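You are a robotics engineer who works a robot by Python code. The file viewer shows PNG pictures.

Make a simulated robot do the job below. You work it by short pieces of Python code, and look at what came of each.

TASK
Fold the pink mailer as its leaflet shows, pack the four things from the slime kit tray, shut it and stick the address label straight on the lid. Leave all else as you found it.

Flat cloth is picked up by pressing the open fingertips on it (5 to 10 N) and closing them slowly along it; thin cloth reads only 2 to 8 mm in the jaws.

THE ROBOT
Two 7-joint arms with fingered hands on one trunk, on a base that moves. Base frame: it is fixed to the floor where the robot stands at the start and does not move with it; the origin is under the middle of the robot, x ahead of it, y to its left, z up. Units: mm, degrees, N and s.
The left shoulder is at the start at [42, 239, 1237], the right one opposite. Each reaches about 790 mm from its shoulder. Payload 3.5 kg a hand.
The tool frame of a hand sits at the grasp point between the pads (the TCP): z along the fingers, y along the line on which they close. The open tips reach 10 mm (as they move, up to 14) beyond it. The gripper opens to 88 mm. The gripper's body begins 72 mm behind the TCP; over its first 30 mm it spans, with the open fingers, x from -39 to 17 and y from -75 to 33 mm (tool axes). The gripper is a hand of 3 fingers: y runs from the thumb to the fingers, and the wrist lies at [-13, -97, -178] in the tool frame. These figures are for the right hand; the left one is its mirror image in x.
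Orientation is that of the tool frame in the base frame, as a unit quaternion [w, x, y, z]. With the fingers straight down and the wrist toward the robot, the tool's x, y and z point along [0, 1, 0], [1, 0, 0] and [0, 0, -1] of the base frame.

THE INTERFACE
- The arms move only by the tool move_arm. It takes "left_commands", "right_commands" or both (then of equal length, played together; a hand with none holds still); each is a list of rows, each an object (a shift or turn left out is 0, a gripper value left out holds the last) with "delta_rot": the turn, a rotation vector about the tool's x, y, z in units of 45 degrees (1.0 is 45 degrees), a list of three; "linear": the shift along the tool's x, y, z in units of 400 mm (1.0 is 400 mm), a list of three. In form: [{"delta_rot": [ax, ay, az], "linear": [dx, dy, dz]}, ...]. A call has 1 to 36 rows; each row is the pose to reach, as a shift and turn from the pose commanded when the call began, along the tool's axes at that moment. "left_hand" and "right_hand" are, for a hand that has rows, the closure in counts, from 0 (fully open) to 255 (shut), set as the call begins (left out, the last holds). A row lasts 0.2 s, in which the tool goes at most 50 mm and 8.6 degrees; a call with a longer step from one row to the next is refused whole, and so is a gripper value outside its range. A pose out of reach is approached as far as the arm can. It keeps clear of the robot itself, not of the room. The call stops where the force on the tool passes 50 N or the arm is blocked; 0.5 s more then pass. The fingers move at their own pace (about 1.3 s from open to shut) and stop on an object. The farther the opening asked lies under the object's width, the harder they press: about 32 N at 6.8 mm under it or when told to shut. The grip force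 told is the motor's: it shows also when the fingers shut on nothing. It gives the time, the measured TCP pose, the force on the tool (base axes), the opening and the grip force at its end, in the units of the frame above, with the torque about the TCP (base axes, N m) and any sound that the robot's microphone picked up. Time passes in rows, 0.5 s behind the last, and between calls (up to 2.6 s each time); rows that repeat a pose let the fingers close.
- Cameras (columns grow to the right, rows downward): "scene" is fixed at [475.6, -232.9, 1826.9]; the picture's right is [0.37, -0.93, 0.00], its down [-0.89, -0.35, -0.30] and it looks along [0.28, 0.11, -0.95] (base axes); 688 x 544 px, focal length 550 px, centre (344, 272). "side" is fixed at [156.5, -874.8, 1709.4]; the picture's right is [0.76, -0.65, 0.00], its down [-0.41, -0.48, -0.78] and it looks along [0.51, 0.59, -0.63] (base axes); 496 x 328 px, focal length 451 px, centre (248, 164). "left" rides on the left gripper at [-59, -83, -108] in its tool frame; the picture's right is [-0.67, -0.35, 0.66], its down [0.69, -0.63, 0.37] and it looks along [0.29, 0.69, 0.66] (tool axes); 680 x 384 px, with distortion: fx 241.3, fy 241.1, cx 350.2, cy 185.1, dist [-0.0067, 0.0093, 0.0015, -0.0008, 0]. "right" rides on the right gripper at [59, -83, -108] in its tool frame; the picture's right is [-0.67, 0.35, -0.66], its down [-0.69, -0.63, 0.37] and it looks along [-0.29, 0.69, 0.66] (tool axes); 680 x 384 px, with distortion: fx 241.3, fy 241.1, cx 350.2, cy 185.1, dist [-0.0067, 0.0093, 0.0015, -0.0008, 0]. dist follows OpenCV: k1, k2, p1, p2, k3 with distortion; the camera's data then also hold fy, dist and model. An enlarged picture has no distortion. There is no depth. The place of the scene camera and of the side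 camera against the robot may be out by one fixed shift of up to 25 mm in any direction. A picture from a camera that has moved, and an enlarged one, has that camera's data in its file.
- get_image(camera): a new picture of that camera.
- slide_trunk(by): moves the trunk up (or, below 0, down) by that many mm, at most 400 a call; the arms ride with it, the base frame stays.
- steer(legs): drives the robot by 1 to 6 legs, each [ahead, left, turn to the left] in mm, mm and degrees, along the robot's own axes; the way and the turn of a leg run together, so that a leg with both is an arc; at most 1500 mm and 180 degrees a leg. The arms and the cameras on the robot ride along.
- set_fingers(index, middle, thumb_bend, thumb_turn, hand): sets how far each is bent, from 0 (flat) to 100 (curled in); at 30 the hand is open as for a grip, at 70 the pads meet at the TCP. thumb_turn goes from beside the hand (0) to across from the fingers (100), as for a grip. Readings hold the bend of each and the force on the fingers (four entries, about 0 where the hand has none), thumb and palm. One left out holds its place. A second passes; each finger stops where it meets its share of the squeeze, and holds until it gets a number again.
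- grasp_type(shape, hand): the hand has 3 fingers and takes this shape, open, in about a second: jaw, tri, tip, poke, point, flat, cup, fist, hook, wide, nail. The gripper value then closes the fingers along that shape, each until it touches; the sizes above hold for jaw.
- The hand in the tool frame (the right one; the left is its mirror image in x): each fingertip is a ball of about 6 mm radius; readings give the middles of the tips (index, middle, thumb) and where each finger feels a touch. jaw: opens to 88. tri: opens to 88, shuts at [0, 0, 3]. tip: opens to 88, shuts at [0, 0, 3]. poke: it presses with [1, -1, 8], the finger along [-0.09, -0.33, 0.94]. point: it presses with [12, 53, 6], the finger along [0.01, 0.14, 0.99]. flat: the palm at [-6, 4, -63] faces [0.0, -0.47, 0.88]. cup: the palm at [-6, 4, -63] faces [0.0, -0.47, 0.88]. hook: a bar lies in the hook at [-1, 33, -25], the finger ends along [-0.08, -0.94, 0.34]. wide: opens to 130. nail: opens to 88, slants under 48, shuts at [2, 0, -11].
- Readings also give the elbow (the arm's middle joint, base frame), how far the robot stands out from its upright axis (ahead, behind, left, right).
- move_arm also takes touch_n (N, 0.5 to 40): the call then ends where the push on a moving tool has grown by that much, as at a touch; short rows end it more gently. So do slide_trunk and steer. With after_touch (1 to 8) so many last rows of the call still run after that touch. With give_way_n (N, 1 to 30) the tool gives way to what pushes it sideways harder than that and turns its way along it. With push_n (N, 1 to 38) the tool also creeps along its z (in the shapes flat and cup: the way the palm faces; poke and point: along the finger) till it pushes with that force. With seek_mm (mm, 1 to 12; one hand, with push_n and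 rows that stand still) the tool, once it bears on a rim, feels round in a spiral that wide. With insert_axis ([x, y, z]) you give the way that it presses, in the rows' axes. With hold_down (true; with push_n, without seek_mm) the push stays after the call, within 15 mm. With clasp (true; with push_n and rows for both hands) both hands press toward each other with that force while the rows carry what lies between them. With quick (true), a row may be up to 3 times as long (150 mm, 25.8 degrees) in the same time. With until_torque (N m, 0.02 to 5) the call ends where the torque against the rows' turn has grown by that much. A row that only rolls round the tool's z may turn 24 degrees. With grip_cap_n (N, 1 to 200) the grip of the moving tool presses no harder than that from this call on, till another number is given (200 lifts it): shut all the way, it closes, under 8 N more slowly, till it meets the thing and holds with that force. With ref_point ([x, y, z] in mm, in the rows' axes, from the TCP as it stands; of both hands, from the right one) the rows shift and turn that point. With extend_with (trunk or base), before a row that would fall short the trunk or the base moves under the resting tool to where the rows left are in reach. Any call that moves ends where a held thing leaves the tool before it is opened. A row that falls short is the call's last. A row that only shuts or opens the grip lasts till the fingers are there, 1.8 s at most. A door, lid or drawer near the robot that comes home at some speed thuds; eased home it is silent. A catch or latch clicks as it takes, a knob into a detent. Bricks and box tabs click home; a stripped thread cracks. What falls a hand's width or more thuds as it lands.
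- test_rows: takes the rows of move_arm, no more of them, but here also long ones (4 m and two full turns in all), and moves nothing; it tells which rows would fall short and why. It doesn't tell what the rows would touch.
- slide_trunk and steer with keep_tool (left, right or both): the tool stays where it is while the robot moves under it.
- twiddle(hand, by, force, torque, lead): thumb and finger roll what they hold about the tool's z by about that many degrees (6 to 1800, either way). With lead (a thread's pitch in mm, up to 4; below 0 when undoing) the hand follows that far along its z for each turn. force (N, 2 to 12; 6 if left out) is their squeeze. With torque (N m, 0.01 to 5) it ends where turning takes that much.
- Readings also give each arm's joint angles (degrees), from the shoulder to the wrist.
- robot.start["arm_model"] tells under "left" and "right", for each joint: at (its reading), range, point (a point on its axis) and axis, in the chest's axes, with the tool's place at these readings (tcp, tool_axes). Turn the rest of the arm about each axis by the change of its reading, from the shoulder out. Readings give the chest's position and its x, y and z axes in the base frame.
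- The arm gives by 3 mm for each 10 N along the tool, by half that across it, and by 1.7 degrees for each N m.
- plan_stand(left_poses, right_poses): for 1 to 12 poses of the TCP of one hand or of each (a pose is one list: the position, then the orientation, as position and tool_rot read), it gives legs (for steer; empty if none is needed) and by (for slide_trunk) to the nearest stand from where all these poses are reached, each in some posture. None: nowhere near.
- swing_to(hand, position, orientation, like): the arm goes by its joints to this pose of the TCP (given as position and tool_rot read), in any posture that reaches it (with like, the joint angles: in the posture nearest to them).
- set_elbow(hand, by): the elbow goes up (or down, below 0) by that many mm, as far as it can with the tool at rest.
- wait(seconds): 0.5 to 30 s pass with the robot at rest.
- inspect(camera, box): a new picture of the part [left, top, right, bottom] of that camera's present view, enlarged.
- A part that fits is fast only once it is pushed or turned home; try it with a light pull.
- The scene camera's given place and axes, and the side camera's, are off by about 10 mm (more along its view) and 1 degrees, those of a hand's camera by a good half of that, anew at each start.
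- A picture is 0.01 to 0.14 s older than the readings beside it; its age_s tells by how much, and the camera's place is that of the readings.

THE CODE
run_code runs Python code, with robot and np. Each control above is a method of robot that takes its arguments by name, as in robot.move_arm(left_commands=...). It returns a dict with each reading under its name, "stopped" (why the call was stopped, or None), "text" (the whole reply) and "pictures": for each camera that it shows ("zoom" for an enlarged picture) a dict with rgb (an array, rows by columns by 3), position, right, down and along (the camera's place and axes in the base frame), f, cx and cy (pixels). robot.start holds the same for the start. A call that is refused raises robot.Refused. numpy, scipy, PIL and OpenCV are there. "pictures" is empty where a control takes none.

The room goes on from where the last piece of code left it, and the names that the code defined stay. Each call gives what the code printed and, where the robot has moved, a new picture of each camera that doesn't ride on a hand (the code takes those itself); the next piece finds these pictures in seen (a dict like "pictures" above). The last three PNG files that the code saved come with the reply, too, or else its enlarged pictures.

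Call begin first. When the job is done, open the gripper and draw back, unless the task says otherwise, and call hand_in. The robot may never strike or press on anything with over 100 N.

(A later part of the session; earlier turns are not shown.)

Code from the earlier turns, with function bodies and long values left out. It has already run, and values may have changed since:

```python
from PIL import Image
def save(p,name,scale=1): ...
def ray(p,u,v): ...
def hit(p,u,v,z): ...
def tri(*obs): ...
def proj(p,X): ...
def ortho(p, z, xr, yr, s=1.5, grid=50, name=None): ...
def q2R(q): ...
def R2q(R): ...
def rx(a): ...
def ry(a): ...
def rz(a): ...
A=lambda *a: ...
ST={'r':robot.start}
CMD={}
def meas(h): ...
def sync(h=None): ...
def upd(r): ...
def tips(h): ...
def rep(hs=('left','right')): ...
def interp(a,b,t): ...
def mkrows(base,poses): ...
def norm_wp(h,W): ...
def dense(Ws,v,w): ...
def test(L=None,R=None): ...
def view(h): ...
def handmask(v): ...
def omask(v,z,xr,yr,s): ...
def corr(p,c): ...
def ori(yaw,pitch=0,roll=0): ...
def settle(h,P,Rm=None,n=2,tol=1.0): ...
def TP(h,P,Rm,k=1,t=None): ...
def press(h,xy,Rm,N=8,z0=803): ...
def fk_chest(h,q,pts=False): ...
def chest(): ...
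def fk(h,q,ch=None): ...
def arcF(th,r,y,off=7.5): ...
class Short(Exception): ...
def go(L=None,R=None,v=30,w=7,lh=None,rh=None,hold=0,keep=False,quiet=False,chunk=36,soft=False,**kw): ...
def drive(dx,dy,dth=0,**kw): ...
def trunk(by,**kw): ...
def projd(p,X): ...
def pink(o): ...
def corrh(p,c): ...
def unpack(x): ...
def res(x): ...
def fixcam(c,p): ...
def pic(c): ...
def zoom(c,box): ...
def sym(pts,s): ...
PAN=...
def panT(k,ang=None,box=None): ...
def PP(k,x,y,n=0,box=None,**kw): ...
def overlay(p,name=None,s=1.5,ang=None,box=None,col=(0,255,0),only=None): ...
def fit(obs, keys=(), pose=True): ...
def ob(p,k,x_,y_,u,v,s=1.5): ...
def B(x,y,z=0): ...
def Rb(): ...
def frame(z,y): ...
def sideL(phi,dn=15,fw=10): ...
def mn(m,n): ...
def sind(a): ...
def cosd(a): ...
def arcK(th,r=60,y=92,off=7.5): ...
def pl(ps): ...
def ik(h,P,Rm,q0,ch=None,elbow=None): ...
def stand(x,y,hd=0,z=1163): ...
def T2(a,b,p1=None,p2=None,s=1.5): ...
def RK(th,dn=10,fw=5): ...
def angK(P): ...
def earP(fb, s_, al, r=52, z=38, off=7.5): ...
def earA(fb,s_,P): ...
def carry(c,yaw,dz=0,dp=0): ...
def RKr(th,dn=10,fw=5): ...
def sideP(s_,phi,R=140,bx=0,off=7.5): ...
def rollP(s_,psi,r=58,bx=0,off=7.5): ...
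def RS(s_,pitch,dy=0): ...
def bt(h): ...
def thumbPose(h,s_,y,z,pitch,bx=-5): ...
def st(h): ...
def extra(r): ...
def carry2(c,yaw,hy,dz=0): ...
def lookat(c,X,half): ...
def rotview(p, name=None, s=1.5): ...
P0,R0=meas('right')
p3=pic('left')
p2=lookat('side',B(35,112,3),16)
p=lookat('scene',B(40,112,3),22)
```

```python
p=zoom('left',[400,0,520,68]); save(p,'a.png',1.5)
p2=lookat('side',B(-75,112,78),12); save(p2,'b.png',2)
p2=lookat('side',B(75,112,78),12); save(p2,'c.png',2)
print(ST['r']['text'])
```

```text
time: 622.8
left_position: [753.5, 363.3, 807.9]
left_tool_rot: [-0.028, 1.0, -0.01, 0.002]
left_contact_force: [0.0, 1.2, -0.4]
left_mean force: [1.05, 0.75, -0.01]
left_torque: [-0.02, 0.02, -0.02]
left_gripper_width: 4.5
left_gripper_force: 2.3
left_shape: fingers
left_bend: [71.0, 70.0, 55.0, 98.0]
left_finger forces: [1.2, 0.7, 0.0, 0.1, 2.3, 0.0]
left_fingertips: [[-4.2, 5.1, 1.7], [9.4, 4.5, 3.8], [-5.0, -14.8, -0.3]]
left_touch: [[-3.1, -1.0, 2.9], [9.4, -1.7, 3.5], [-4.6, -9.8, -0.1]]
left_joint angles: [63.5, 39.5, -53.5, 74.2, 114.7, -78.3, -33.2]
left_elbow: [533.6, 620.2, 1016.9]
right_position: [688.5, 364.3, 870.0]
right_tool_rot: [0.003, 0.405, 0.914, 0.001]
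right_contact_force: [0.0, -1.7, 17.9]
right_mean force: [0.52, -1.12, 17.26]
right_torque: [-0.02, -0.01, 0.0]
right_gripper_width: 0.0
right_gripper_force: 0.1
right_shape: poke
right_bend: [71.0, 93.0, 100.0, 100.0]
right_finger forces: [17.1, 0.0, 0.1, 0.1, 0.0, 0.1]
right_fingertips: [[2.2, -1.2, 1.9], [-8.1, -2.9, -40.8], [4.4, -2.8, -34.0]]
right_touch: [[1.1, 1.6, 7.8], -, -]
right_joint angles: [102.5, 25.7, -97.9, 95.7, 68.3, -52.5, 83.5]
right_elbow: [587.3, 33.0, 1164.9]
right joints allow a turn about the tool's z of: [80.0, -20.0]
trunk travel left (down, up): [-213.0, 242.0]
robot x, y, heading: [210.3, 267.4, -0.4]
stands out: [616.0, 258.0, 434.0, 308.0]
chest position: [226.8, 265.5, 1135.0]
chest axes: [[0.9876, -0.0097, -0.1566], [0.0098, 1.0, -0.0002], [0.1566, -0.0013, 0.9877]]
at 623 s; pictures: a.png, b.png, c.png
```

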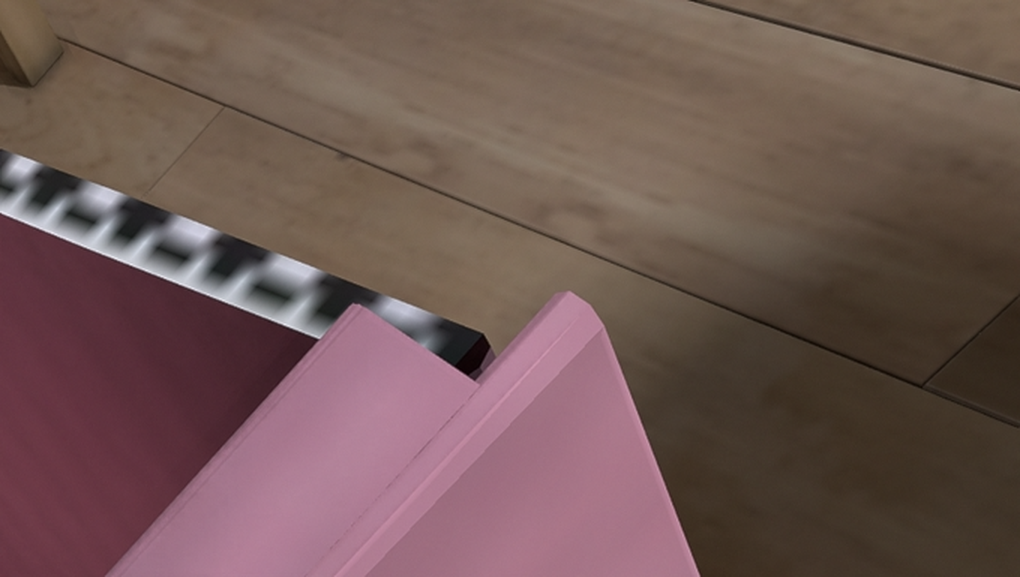

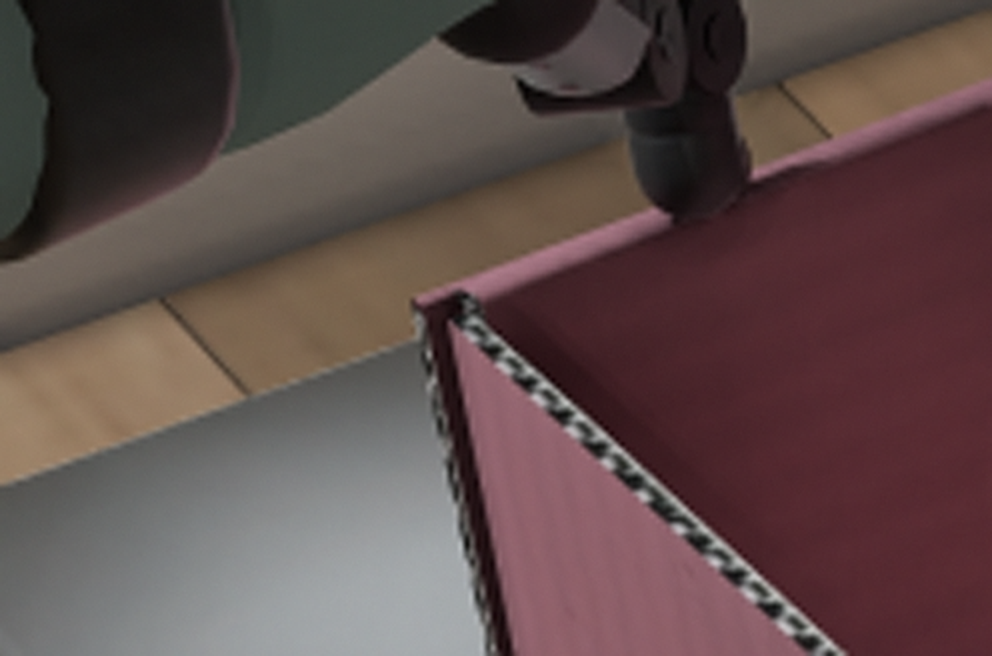

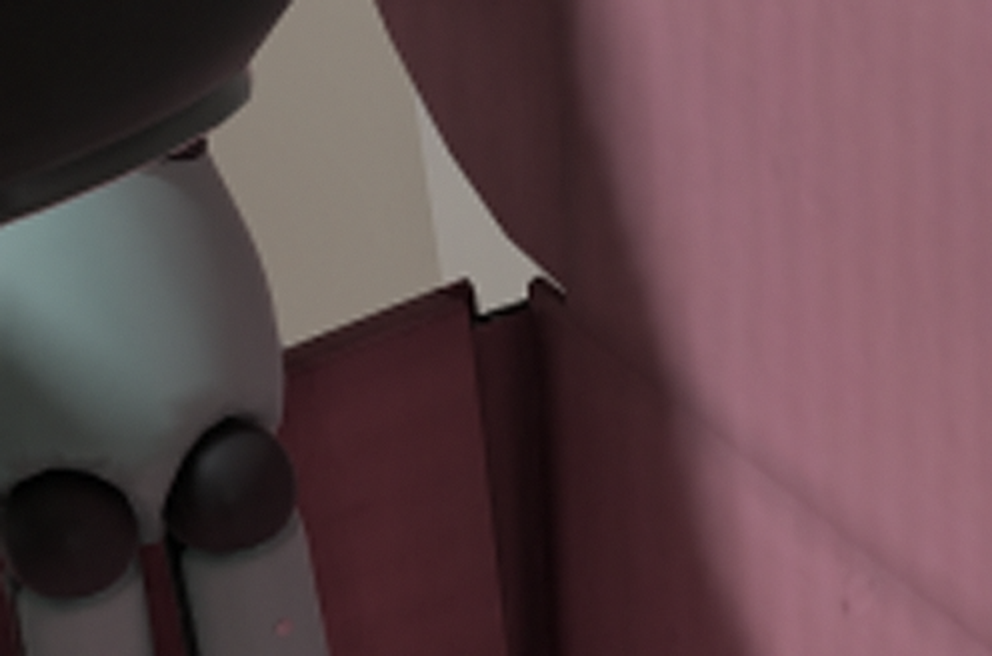

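```python
for (f_,t_) in [(73,63),(75,65),(78,68)]:
    r=upd(robot.set_fingers(hand='left',index=f_,middle=f_,thumb_bend=t_)); extra(r)
    st('left'); print('  R',bt('right')[0],r['right_contact_force'])
p2=lookat('side',B(35,112,3),16); save(p2,'b.png',2)
```

```text
bend [72.0, 72.0, 63.0, 99.0] ff [2.9, 3.2, 0.1, 0.0, 4.0, 0.1] F [2.4, -2.1, 0.3]
   [ 11.3 108.   29.3  26.9 108.6  31.3  14.1 126.7  28.2]
  R [-49.3 113.8  89.6] [-3.6, -1.9, 18.1]
  bend [73.0, 73.0, 69.0, 99.0] ff [8.9, 6.5, 0.0, 0.0, 12.7, 0.1] F [1.1, -2.6, -0.7]
   [ 12.  109.6  30.4  26.  110.   32.3  15.6 126.5  27.5]
  R [-49.4 114.   89.7] [-4.1, 0.7, 19.3]
  bend [74.0, 75.0, 69.0, 99.0] ff [2.1, 3.2, 0.1, 0.0, 3.1, 0.0] F [0.2, -2.5, -0.2]
   [ 15.5 111.8  33.3  27.7 113.9  34.1  15.6 131.6  27. ]
  R [-49.2 113.8  89.7] [-3.6, -1.6, 18.4]
at 626 s; pictures: scene, side, b.png
```

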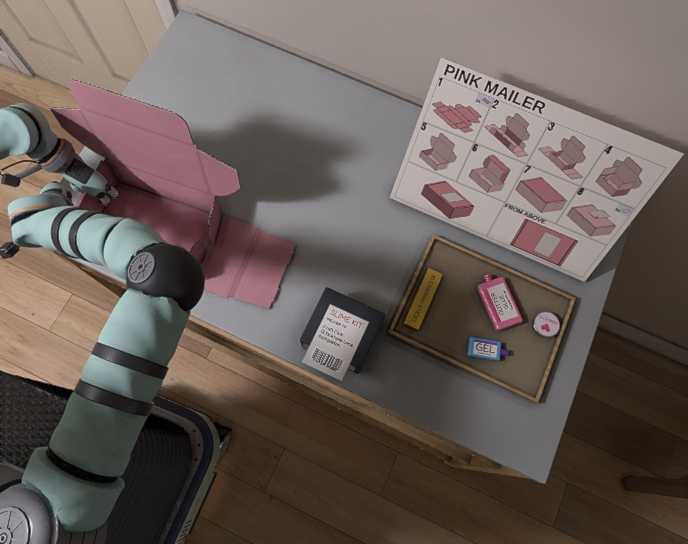

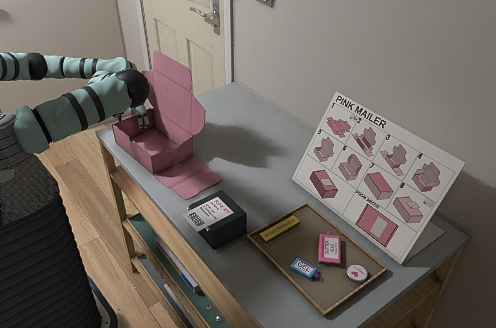

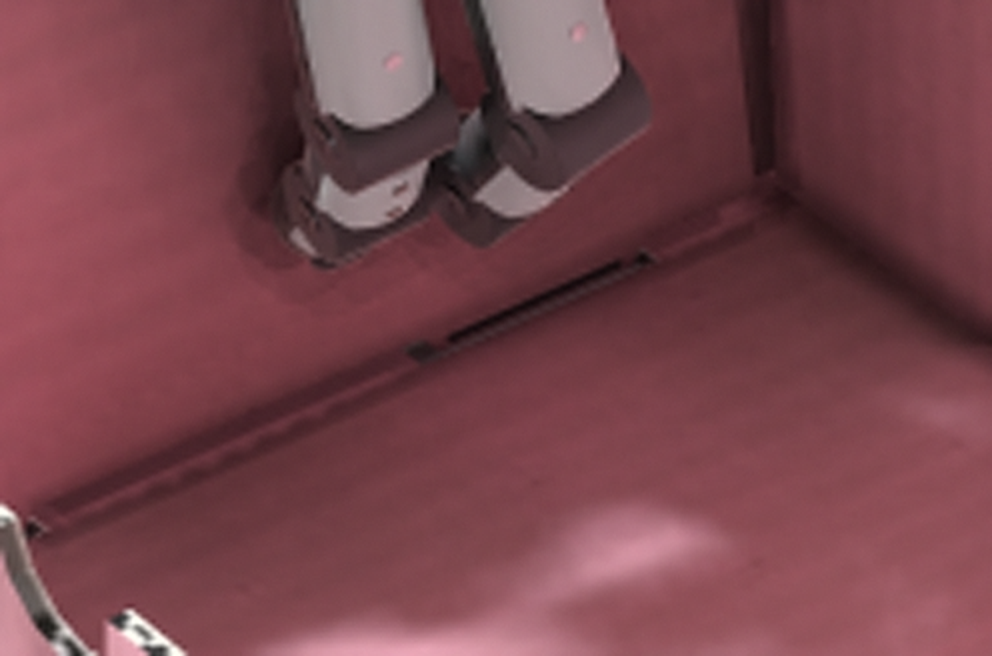

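```python
for (f_,t_) in [(72,58),(68,54),(62,50)]:
    r=upd(robot.set_fingers(hand='left',index=f_,middle=f_,thumb_bend=t_)); extra(r)
    st('left'); print('  R',bt('right')[0],r['right_contact_force'])
p2=lookat('side',B(35,112,3),16); save(p2,'b.png',2)
p2=lookat('side',B(0,112,40),45); save(p2,'c.png',2)
```

```text
bend [72.0, 72.0, 56.0, 98.0] ff [0.0, 0.1, 0.0, 0.0, 0.1, 0.1] F [-0.6, -0.5, 0.0]
   [ 13.9 109.7  28.9  28.2 109.7  29.8  15.1 133.8  28.4]
  R [-46.9 114.5  89.9] [-2.3, -1.5, 18.7]
  bend [68.0, 68.0, 55.0, 98.0] ff [0.1, 0.1, 0.0, 0.0, 0.0, 0.0] F [-0.3, 0.3, -0.3]
   [ 14.1 103.6  24.9  27.8 103.9  26.2  15.5 136.3  29. ]
  R [-46.9 114.4  89.9] [-1.6, -2.3, 19.5]
  bend [62.0, 62.0, 53.0, 98.0] ff [0.1, 0.1, 0.1, 0.0, 0.1, 0.0] F [0.2, 0.1, 0.4]
   [ 14.3  95.8  24.9  27.8  96.4  26.5  15.8 139.7  28.7]
  R [-46.9 114.5  89.9] [-3.6, -1.6, 19.5]
at 631 s; pictures: scene, side, b.png, c.png
```

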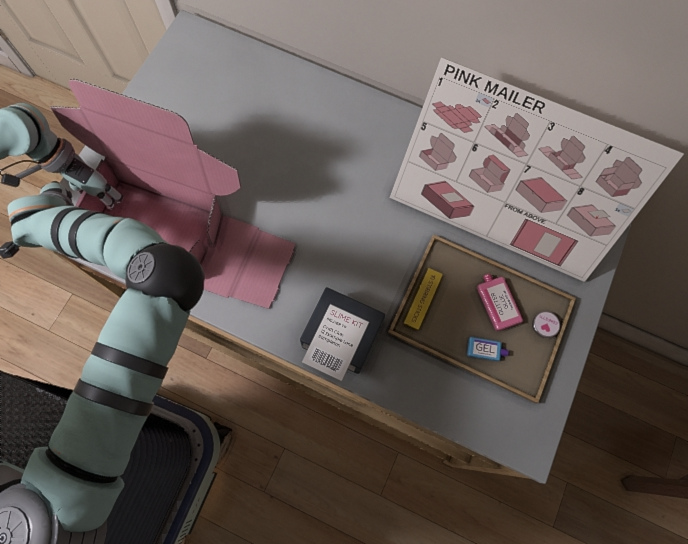

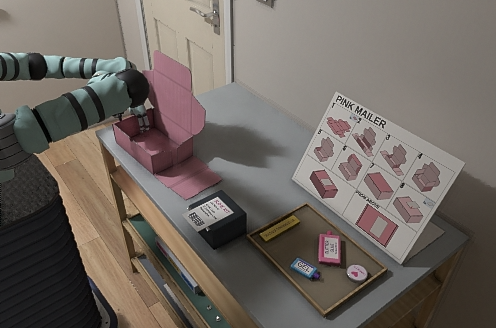

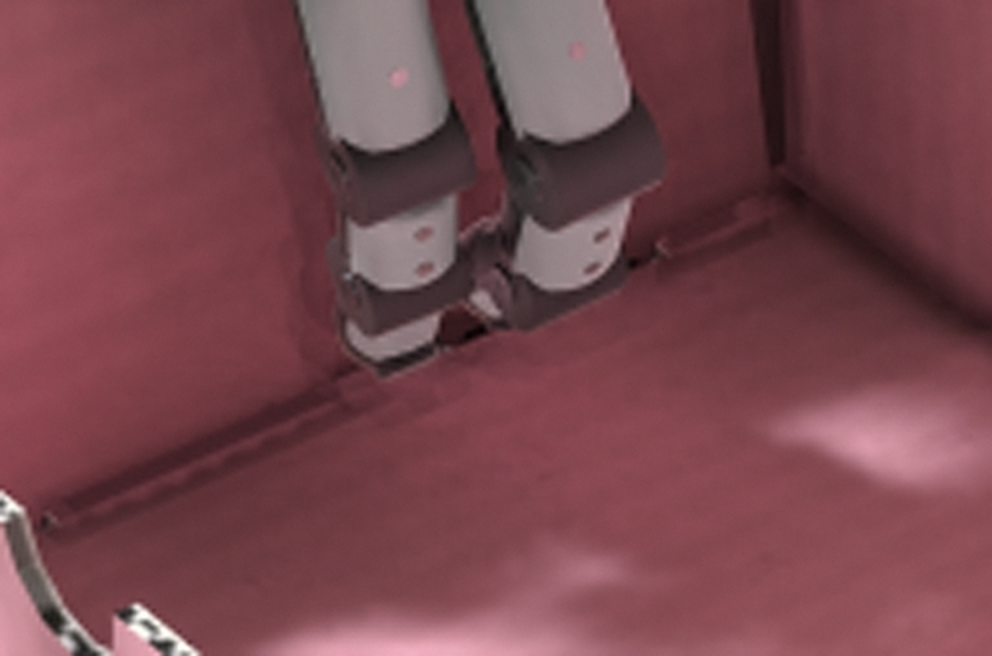

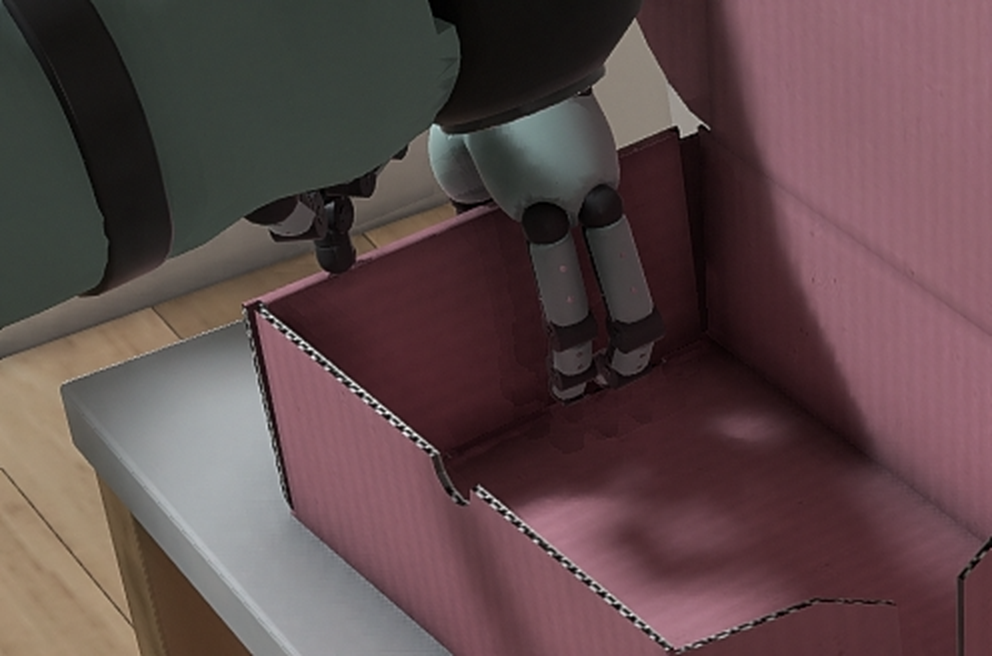

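```python
Pc,Rc=CMD['right']
for d in [3,6,9,14]:
    r=go(R=(Pc+A(0,0,d),Rc),v=2,hold=2,keep=True,quiet=True)
    print(d,'tip',bt('right')[0],'F',r['right_contact_force'],'| L',r['left_contact_force'],r['left_finger forces'])
r=upd(robot.wait(seconds=2));extra(r);st('left')
p2=lookat('side',B(35,112,3),16); save(p2,'b.png',2)
p2=lookat('side',B(0,112,40),45); save(p2,'c.png',2)
p=zoom('left',[400,0,520,68]); save(p,'a.png',1.5)
```

```text
3 tip [-47.1 114.1  90.8] F [-5.0, -0.9, 13.3] | L [0.3, -0.4, 0.3] [0.1, 0.0, 0.1, 0.0, 0.0, 0.0]
6 tip [-45.8 114.8  90.2] F [-1.6, 0.0, 5.4] | L [0.1, 0.5, -0.1] [0.0, 0.0, 0.0, 0.0, 0.0, 0.0]
9 tip [-43.6 114.6  90.1] F [0.2, 1.0, 1.5] | L [0.2, 0.2, 0.1] [0.1, 0.0, 0.0, 0.1, 0.0, 0.0]
14 tip [-50.  113.9  96.9] F [0.1, 1.2, -1.1] | L [-0.1, 0.7, 0.0] [0.0, 0.0, 0.0, 0.1, 0.0, 0.0]
  bend [62.0, 62.0, 53.0, 98.0] ff [0.0, 0.0, 0.0, 0.1, 0.0, 0.1] F [0.0, 0.0, 0.3]
   [ 15.5  95.2  24.   29.   95.7  25.6  17.  139.   27.8]
at 637 s; pictures: scene, side, b.png, c.png, a.png
```

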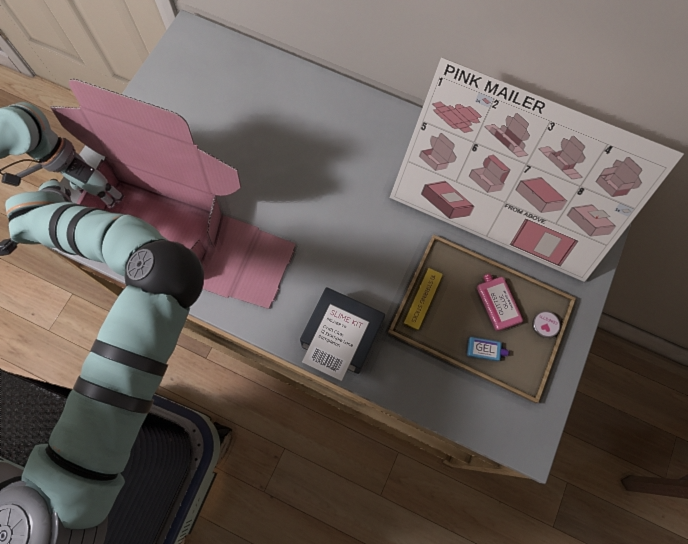

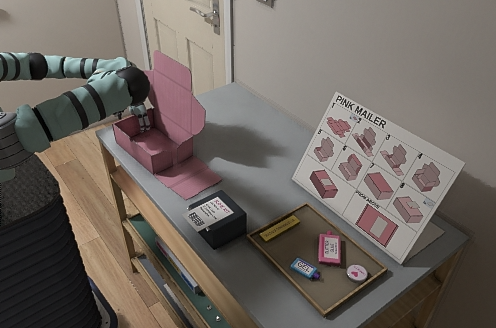

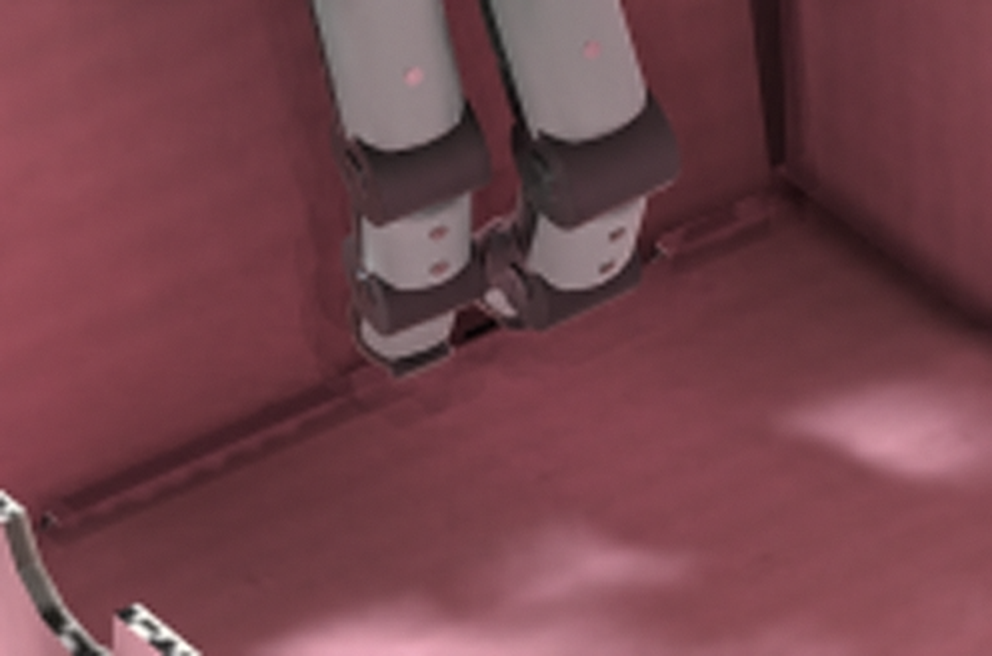

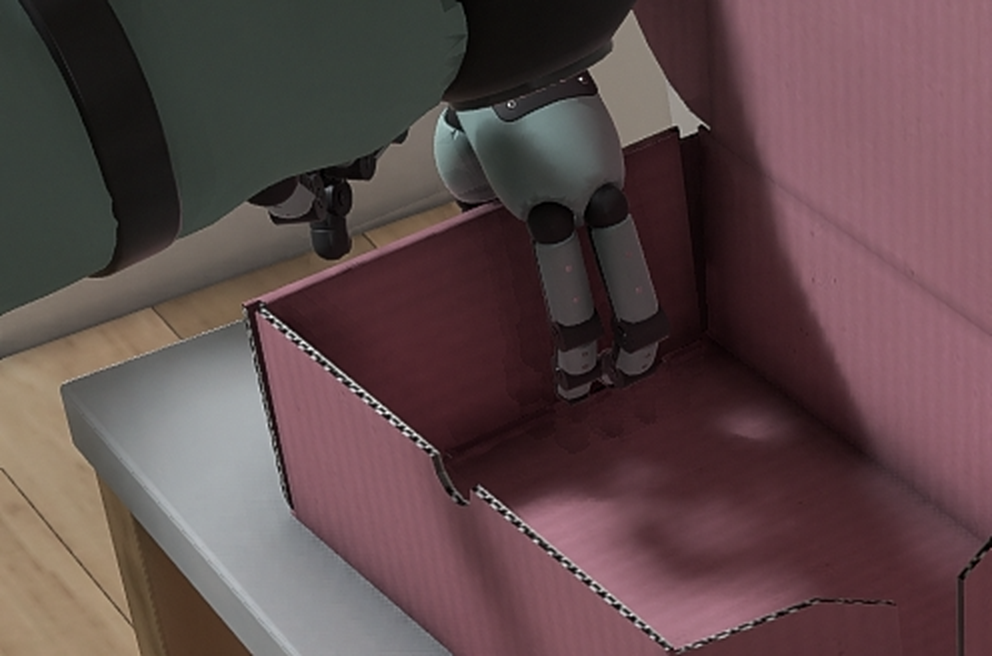

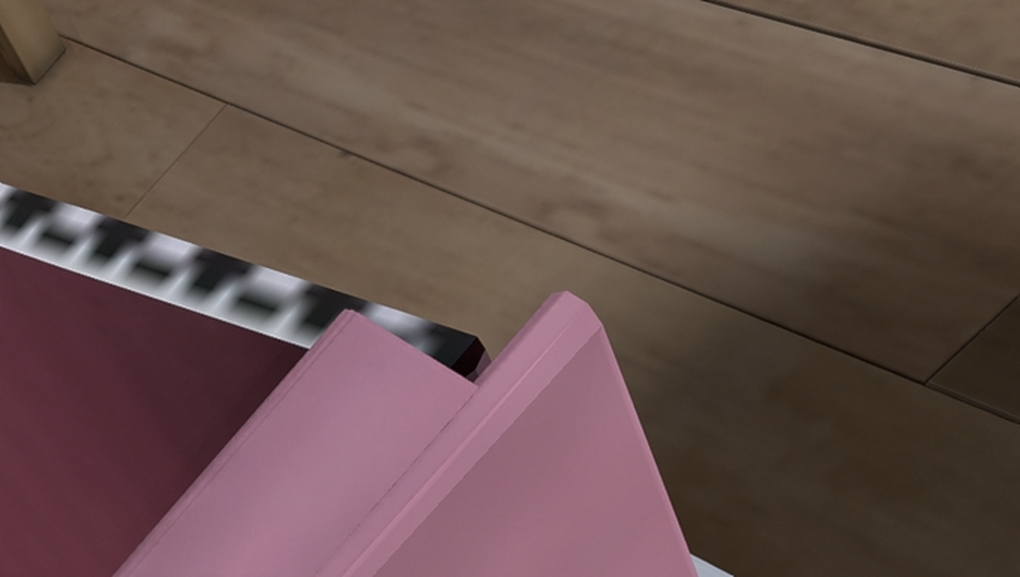

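```python
pR,RR=meas('right')
go(R=(pR+A(-20,-40,60),RR),v=20,quiet=True)
pL,RL=meas('left')
go(L=(pL+A(0,0,100),RL),v=12)
pR,RR=meas('right')
go(R=(A(660,130,960),ori(30)),v=30)
p2=lookat('side',B(35,117,3),16); save(p2,'b.png',2)
p=lookat('scene',B(0,117,30),45); save(p,'c.png',1.5)
p=pic('right'); save(p,'a.png',1.5)
```

```text
left p [754.5 363.8 908.4] err [-0.5  0.8  0.5] rerr 0.2 F [-0.5  0.5 -0.2] w 28.9 ff [0.0, 0.0, 0.0, 0.0, 0.0, 0.1]
right p [657.8 128.4 961.3] err [-2.2 -1.6  1.3] rerr 0.5 F [-0.9 -0.3  0.1] w 0.0 ff [0.0, 0.0, 0.0, 0.0, 0.0, 0.0]
at 643 s; pictures: scene, side, b.png, c.png, a.png
```

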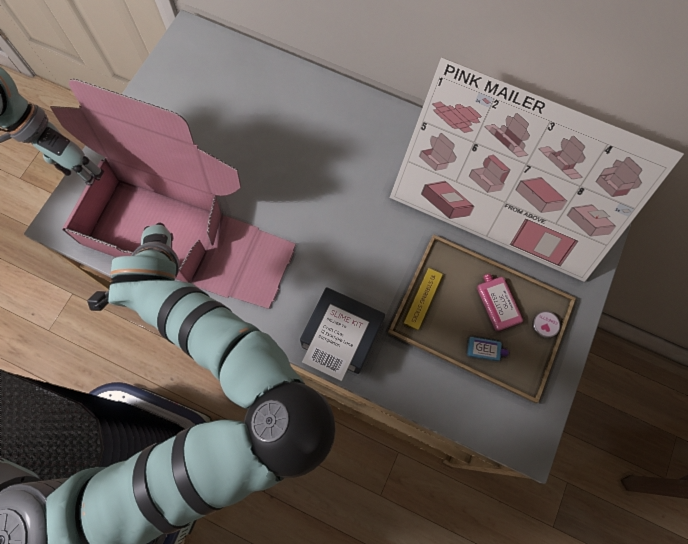

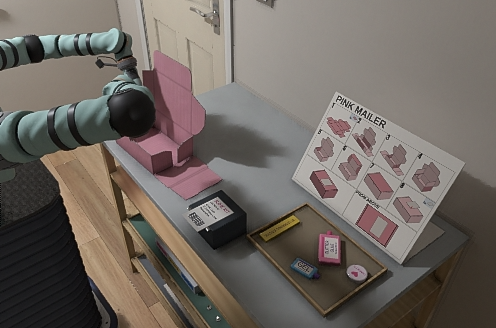

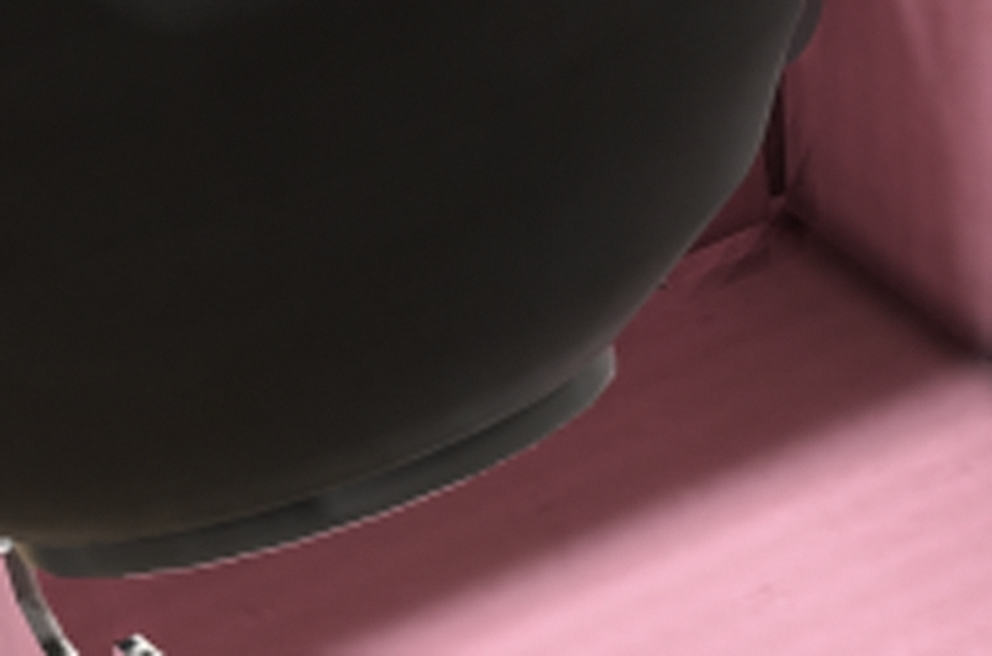

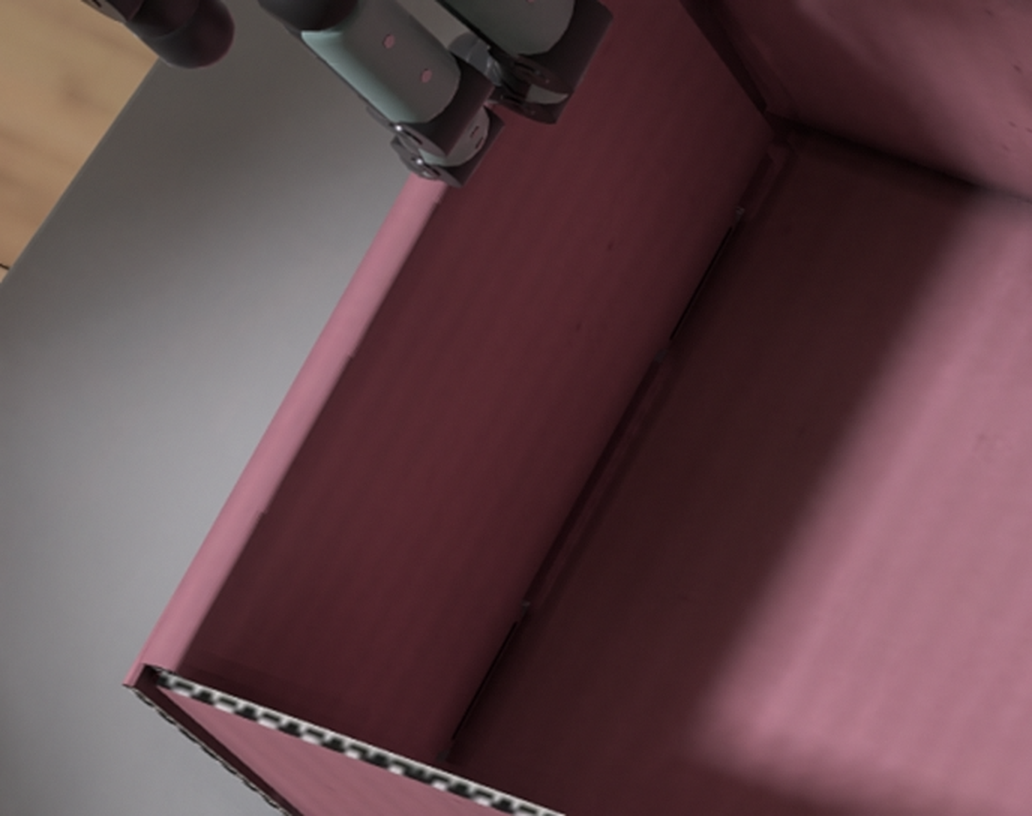

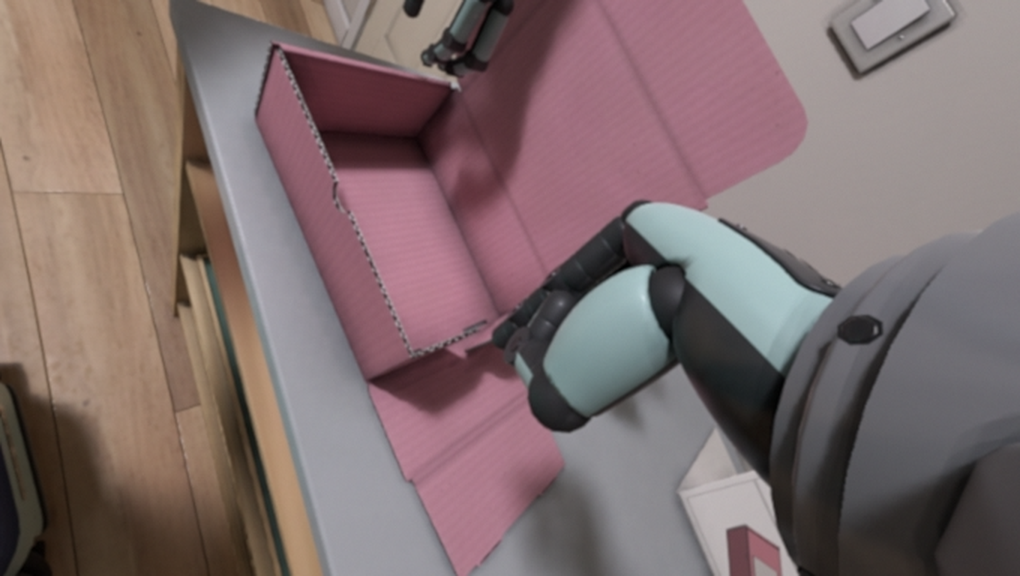

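```python
p=zoom('right',[205,65,295,116]); 
im=np.asarray(p['rgb']).astype(float); Image.fromarray(np.clip(im*1.8,0,255).astype(np.uint8)).resize((1020,576),Image.LANCZOS).save('a.png')
p=lookat('scene',B(40,117,3),14); im=np.asarray(p['rgb']).astype(float); Image.fromarray(np.clip(im*1.8,0,255).astype(np.uint8)).resize((1032,816),Image.LANCZOS).save('b.png')
p=pic('scene'); overlay(p,'c.png')
```

```text
at 643 s; pictures: a.png, b.png, c.png
```

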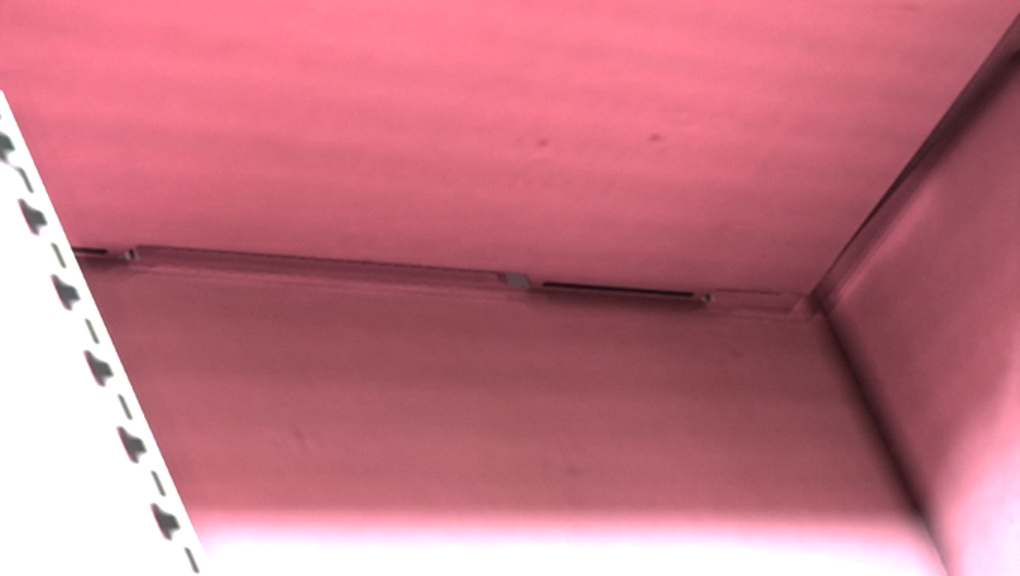

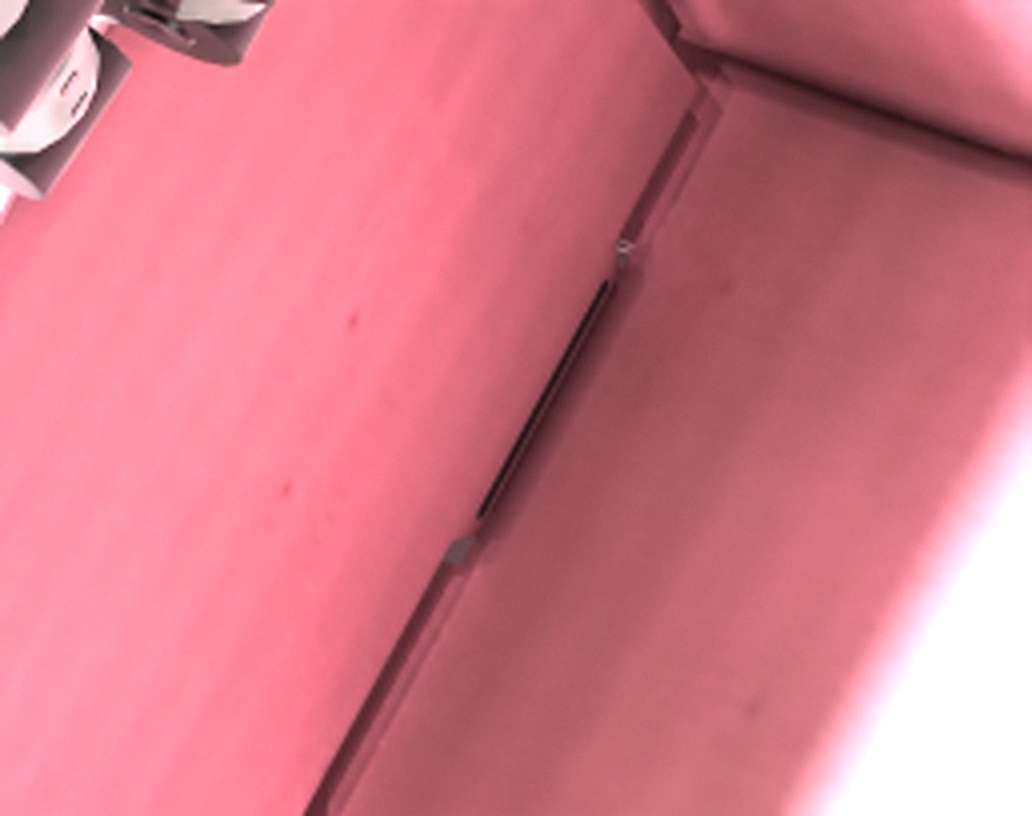

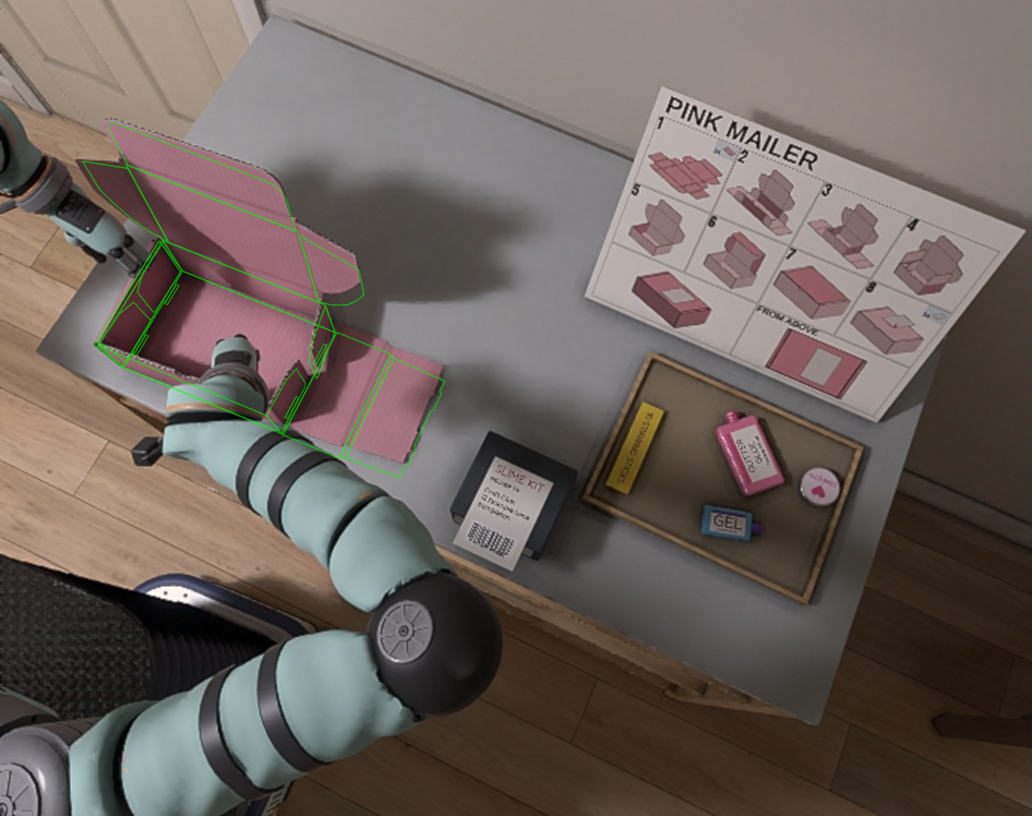

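```python
p=pic('scene')
fit([ob(p,'IR',-73,-280,406,462),ob(p,'IR',73,-280,445,367),ob(p,'OL',-77,198,97,344),ob(p,'tuck',379,104,108,119)],[],True) if False else None
p=zoom('right',[300,340,378,384]); save(p,'a.png',1.5)
p=zoom('scene',[262,240,312,310]); save(p,'b.png',1.5)
p=zoom('side',[185,175,230,205]); save(p,'c.png',2)
print(PAN['IR'],PAN['IL'],PAN['OR'],PAN['SR'])
```

```text
('SR', (0, -205), (-1, 0), [(-74, -205), (-71, -280), (-55, -280), (-53, -283), (-28, -283), (-26, -280), (26, -280), (28, -283), (53, -283), (55, -280), (71, -280), (74, -205)]) ('SL', (0, 205), (1, 0), [(-74, 205), (-71, 280), (-55, 280), (-53, 283), (-28, 283), (-26, 280), (26, 280), (28, 283), (53, 283), (55, 280), (71, 280), (74, 205)]) ('base', (0, -118), (-1, 0), [(-78, -118), (-78, -198), (78, -198), (78, -118)]) ('OR', (0, -198), (-1, 0), [(-75, -198), (-75, -205), (75, -205), (75, -198)])
at 643 s; pictures: a.png, b.png, c.png
```

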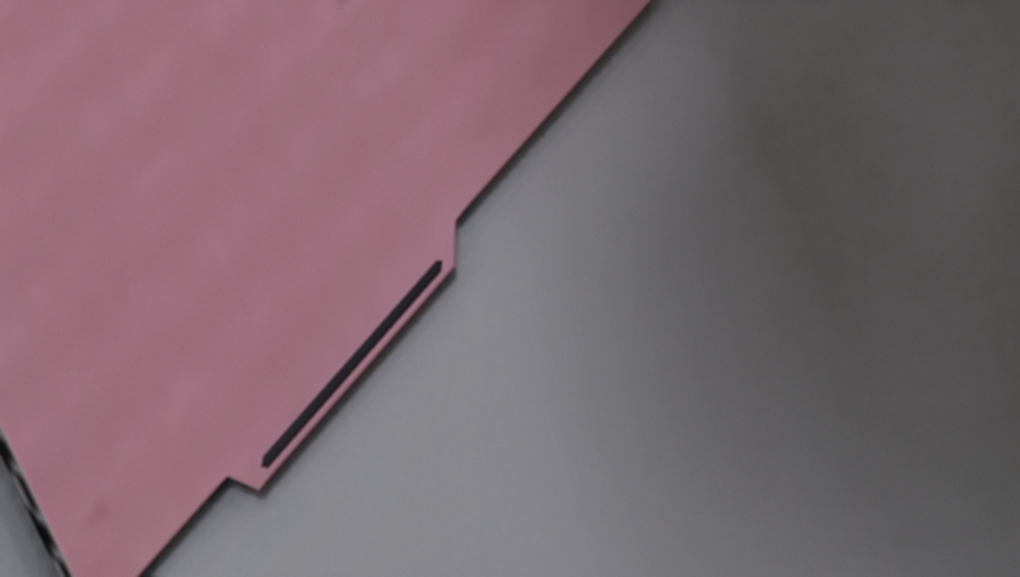

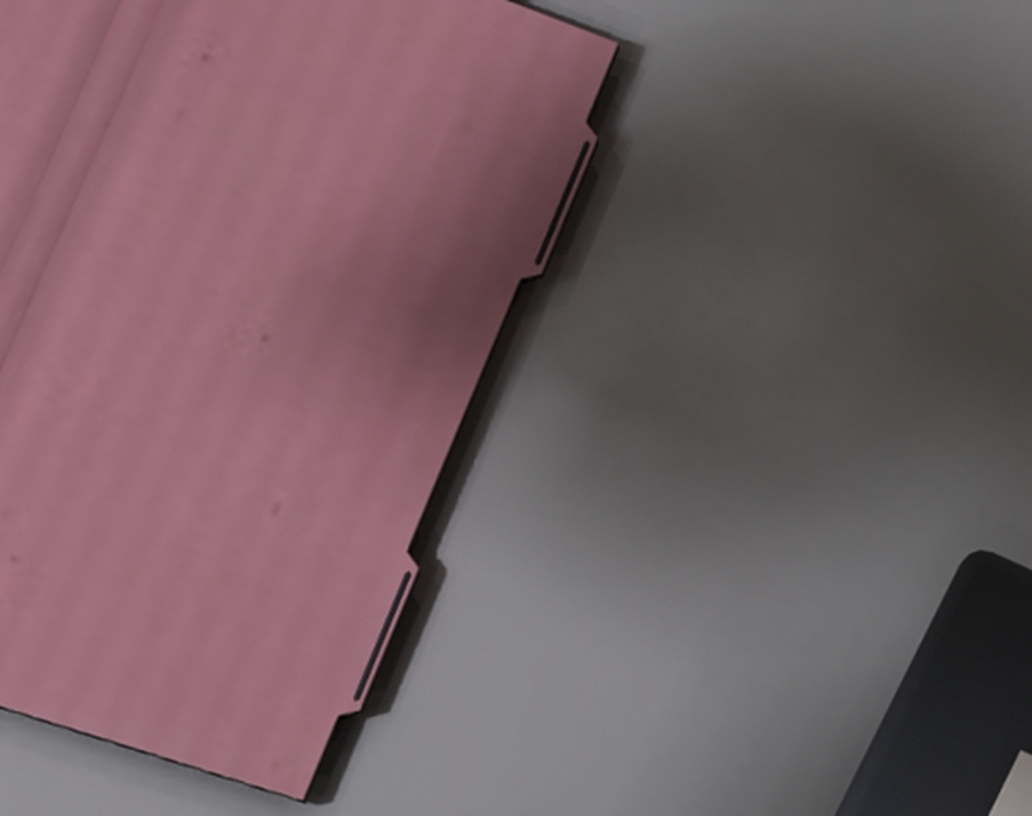

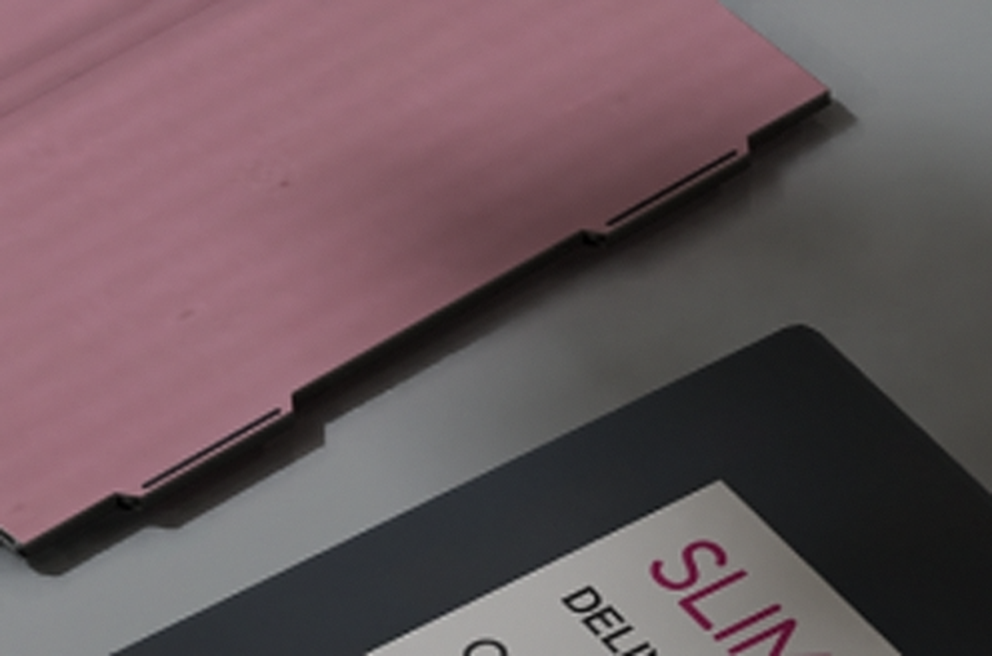

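```python
pa=zoom('right',[215,75,295,120])
r=upd(robot.wait(seconds=30));extra(r)
pb=zoom('right',[215,75,295,120])
ia=np.asarray(pa['rgb']).astype(float);ib=np.asarray(pb['rgb']).astype(float)
Image.fromarray(np.clip(np.vstack([ia,ib])*1.8,0,255).astype(np.uint8)).resize((1020,1152),Image.LANCZOS).save('a.png')
p=pic('scene')
fit([ob(p,'IR',-71,-280,(262+307/20.64)*1.5,(240+0)*1.5)],[],False) if False else None
p=zoom('side',[160,145,200,172]); save(p,'b.png',2)
p=pic('left'); save(p,'c.png',1.5)
```

```text
at 673 s; pictures: scene, side, a.png, b.png, c.png
```

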